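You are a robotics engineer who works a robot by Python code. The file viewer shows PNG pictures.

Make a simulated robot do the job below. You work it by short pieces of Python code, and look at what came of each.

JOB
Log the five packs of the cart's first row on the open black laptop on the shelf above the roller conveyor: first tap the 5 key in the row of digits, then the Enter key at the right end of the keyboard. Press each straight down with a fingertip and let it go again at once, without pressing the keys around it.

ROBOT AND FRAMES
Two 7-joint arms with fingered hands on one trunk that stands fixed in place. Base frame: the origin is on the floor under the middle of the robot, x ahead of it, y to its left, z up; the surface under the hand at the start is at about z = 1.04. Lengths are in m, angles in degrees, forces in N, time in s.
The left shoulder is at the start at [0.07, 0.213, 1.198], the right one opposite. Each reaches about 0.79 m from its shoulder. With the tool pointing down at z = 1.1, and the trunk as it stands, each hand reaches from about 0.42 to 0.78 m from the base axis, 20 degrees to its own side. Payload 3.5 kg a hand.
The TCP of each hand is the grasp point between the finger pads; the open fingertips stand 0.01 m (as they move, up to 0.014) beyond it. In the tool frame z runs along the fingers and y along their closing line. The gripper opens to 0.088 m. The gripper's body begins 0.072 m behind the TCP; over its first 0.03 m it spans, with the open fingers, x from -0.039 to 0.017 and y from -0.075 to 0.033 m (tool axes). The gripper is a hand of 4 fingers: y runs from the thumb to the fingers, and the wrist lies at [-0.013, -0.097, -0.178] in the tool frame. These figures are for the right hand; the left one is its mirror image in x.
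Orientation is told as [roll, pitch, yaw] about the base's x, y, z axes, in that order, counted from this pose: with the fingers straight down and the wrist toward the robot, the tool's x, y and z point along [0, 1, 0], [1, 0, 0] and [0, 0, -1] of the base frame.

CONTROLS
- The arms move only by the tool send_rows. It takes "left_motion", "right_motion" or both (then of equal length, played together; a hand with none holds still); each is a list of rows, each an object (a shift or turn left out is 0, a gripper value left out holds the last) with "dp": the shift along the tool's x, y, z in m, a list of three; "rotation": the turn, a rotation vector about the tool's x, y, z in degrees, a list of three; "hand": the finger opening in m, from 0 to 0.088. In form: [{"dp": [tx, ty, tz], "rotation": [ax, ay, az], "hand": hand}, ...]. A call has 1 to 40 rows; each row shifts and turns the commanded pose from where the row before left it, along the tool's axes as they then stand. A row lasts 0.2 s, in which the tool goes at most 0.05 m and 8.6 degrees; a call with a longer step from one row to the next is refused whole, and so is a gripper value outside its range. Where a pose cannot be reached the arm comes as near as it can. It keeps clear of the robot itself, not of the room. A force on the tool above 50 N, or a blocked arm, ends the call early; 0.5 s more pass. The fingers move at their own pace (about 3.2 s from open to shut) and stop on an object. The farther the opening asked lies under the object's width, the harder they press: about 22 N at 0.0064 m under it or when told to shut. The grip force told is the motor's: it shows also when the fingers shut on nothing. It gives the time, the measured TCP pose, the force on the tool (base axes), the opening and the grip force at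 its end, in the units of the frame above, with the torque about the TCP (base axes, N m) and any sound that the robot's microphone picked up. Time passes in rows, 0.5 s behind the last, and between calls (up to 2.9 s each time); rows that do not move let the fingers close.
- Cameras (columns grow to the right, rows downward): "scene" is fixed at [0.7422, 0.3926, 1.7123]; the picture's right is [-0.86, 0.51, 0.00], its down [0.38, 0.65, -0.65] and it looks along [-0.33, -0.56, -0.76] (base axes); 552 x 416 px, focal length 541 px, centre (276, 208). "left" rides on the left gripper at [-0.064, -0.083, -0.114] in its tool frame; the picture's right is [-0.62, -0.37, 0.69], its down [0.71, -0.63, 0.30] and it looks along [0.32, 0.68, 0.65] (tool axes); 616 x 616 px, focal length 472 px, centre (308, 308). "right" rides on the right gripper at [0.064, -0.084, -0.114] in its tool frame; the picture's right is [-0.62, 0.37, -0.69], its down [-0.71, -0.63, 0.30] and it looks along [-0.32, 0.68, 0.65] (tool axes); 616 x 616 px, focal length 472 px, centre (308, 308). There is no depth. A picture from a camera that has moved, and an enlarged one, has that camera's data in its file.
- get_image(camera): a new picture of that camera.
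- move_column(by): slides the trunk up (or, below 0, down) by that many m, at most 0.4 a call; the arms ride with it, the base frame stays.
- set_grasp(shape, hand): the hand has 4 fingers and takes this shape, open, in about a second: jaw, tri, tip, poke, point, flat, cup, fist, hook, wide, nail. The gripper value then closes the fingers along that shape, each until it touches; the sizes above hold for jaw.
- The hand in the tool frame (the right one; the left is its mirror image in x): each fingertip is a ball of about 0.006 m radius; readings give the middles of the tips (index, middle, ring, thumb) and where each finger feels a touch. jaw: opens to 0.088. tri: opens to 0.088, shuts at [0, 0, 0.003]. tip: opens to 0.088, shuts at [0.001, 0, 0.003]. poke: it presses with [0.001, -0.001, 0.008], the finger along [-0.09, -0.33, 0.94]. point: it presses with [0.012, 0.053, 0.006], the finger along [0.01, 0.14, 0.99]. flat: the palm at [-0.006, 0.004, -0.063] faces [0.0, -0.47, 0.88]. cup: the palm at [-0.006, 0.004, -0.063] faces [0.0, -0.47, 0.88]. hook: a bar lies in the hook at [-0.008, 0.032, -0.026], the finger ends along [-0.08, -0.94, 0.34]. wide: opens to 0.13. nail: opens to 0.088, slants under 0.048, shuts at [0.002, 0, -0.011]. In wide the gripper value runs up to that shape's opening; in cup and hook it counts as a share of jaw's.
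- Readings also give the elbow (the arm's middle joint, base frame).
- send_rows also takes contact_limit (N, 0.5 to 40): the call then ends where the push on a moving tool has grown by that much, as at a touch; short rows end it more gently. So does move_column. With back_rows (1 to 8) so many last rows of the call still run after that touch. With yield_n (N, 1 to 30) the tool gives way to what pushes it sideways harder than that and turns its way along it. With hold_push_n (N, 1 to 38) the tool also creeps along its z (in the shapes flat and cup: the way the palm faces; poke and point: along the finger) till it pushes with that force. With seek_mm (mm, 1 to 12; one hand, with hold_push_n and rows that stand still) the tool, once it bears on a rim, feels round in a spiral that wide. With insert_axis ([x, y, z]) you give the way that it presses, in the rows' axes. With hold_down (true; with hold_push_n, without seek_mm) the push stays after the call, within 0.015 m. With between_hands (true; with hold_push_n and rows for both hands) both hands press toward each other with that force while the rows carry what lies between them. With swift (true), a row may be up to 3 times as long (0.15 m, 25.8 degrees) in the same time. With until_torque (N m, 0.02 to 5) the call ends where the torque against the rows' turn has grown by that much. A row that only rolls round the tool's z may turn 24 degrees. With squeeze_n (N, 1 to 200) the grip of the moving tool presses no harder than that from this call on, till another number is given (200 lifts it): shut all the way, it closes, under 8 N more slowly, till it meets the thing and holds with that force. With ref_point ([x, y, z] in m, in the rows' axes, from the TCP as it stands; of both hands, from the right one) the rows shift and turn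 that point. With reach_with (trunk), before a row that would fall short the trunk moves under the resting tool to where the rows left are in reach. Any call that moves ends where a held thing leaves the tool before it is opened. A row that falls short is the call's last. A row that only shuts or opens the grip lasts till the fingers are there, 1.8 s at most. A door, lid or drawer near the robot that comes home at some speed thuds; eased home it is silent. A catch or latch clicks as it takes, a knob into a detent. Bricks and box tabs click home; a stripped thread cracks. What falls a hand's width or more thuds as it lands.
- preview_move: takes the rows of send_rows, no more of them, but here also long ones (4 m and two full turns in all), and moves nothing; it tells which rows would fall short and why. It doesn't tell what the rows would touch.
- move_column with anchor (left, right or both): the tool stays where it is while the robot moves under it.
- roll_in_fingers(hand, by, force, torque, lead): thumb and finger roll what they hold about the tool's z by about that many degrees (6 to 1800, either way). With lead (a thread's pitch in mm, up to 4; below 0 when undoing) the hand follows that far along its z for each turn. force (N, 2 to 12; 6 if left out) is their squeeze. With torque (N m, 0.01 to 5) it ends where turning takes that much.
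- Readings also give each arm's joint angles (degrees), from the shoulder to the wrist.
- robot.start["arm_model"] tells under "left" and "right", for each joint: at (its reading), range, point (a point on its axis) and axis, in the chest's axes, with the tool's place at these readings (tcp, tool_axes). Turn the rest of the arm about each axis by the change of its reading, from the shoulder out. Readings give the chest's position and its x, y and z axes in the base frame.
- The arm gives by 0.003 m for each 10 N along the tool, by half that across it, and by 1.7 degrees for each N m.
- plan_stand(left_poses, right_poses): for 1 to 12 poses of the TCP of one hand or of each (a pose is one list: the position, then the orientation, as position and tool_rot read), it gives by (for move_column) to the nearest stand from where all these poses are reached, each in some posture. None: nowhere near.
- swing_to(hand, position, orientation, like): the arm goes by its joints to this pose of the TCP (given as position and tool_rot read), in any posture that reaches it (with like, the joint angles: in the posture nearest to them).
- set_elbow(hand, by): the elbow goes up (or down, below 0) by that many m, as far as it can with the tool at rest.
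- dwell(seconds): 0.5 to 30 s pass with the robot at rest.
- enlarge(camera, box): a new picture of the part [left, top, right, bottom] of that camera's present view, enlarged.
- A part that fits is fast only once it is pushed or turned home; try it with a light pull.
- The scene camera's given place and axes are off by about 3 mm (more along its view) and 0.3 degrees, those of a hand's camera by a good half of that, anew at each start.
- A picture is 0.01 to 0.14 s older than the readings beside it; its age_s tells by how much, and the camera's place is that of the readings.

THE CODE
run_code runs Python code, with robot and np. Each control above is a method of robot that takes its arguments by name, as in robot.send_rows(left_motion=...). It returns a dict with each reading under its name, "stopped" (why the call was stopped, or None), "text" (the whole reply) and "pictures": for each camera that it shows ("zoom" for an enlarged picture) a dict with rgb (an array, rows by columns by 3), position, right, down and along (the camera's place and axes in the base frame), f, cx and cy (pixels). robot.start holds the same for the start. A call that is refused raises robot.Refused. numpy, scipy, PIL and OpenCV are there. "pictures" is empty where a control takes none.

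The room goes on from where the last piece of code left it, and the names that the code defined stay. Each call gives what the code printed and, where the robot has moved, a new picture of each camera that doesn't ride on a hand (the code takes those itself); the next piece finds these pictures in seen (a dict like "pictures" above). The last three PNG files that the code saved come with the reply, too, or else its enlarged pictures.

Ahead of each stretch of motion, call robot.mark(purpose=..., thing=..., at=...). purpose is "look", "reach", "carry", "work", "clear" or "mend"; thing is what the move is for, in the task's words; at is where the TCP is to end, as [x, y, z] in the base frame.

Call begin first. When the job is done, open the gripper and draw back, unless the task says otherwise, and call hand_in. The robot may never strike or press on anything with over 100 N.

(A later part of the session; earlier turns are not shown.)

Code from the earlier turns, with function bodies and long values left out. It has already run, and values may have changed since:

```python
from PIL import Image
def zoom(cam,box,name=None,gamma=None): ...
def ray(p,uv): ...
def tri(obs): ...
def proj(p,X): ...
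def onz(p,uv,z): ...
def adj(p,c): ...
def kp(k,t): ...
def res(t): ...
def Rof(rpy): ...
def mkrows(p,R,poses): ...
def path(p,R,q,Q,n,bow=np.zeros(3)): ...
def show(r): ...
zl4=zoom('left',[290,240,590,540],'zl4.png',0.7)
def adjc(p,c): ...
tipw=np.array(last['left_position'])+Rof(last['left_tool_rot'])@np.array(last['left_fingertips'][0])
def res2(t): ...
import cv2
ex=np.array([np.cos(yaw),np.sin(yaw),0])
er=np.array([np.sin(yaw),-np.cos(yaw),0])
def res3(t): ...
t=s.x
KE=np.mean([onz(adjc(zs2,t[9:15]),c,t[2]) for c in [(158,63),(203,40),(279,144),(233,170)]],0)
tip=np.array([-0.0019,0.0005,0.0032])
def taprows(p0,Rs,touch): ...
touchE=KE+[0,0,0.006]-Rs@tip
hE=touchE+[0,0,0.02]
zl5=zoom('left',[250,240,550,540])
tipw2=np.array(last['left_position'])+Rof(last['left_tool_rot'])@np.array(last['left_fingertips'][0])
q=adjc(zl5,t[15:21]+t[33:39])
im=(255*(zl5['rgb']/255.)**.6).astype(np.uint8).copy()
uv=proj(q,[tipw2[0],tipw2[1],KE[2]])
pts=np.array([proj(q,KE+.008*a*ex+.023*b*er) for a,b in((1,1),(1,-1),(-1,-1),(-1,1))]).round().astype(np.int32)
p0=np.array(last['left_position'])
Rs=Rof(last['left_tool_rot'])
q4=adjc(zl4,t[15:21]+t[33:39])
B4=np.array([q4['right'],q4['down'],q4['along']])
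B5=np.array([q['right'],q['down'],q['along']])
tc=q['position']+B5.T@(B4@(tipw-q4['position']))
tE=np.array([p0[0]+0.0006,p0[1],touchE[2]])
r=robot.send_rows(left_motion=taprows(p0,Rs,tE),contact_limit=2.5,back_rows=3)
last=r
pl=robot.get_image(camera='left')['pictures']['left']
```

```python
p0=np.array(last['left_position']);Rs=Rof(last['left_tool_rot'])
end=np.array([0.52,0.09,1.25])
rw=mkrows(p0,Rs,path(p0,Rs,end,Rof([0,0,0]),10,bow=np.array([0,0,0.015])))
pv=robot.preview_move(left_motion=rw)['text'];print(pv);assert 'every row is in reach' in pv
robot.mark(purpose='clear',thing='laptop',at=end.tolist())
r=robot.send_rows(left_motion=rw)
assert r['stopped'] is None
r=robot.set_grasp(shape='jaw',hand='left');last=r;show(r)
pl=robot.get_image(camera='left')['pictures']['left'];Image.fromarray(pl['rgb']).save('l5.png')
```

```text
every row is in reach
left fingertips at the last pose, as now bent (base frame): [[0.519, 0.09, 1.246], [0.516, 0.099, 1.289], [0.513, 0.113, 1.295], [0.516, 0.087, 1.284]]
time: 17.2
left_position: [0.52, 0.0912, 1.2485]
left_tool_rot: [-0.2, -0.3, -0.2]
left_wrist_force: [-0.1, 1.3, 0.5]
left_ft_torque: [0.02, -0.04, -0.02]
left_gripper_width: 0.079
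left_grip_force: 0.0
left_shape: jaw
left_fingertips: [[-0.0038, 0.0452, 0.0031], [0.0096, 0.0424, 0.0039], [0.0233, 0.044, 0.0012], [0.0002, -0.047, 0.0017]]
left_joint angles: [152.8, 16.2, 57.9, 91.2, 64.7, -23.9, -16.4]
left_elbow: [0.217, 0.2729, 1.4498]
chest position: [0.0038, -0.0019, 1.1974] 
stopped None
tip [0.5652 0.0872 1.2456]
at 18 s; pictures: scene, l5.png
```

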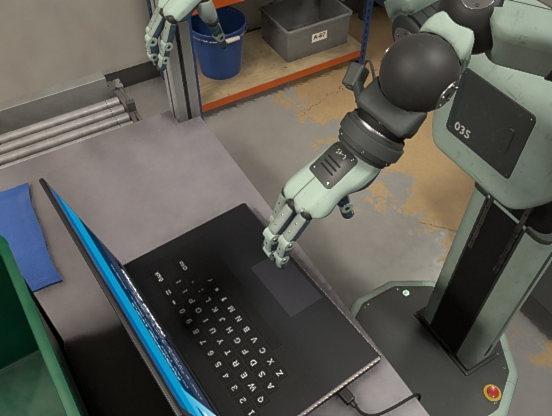

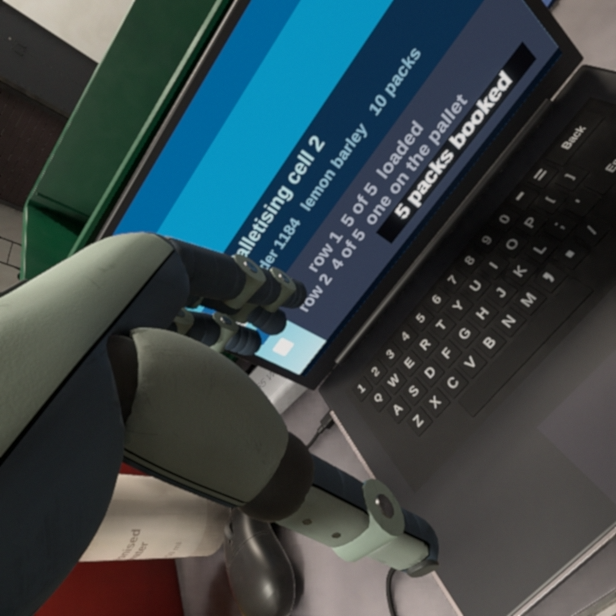

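Request:
hand_in()

```text
Handed in.
```

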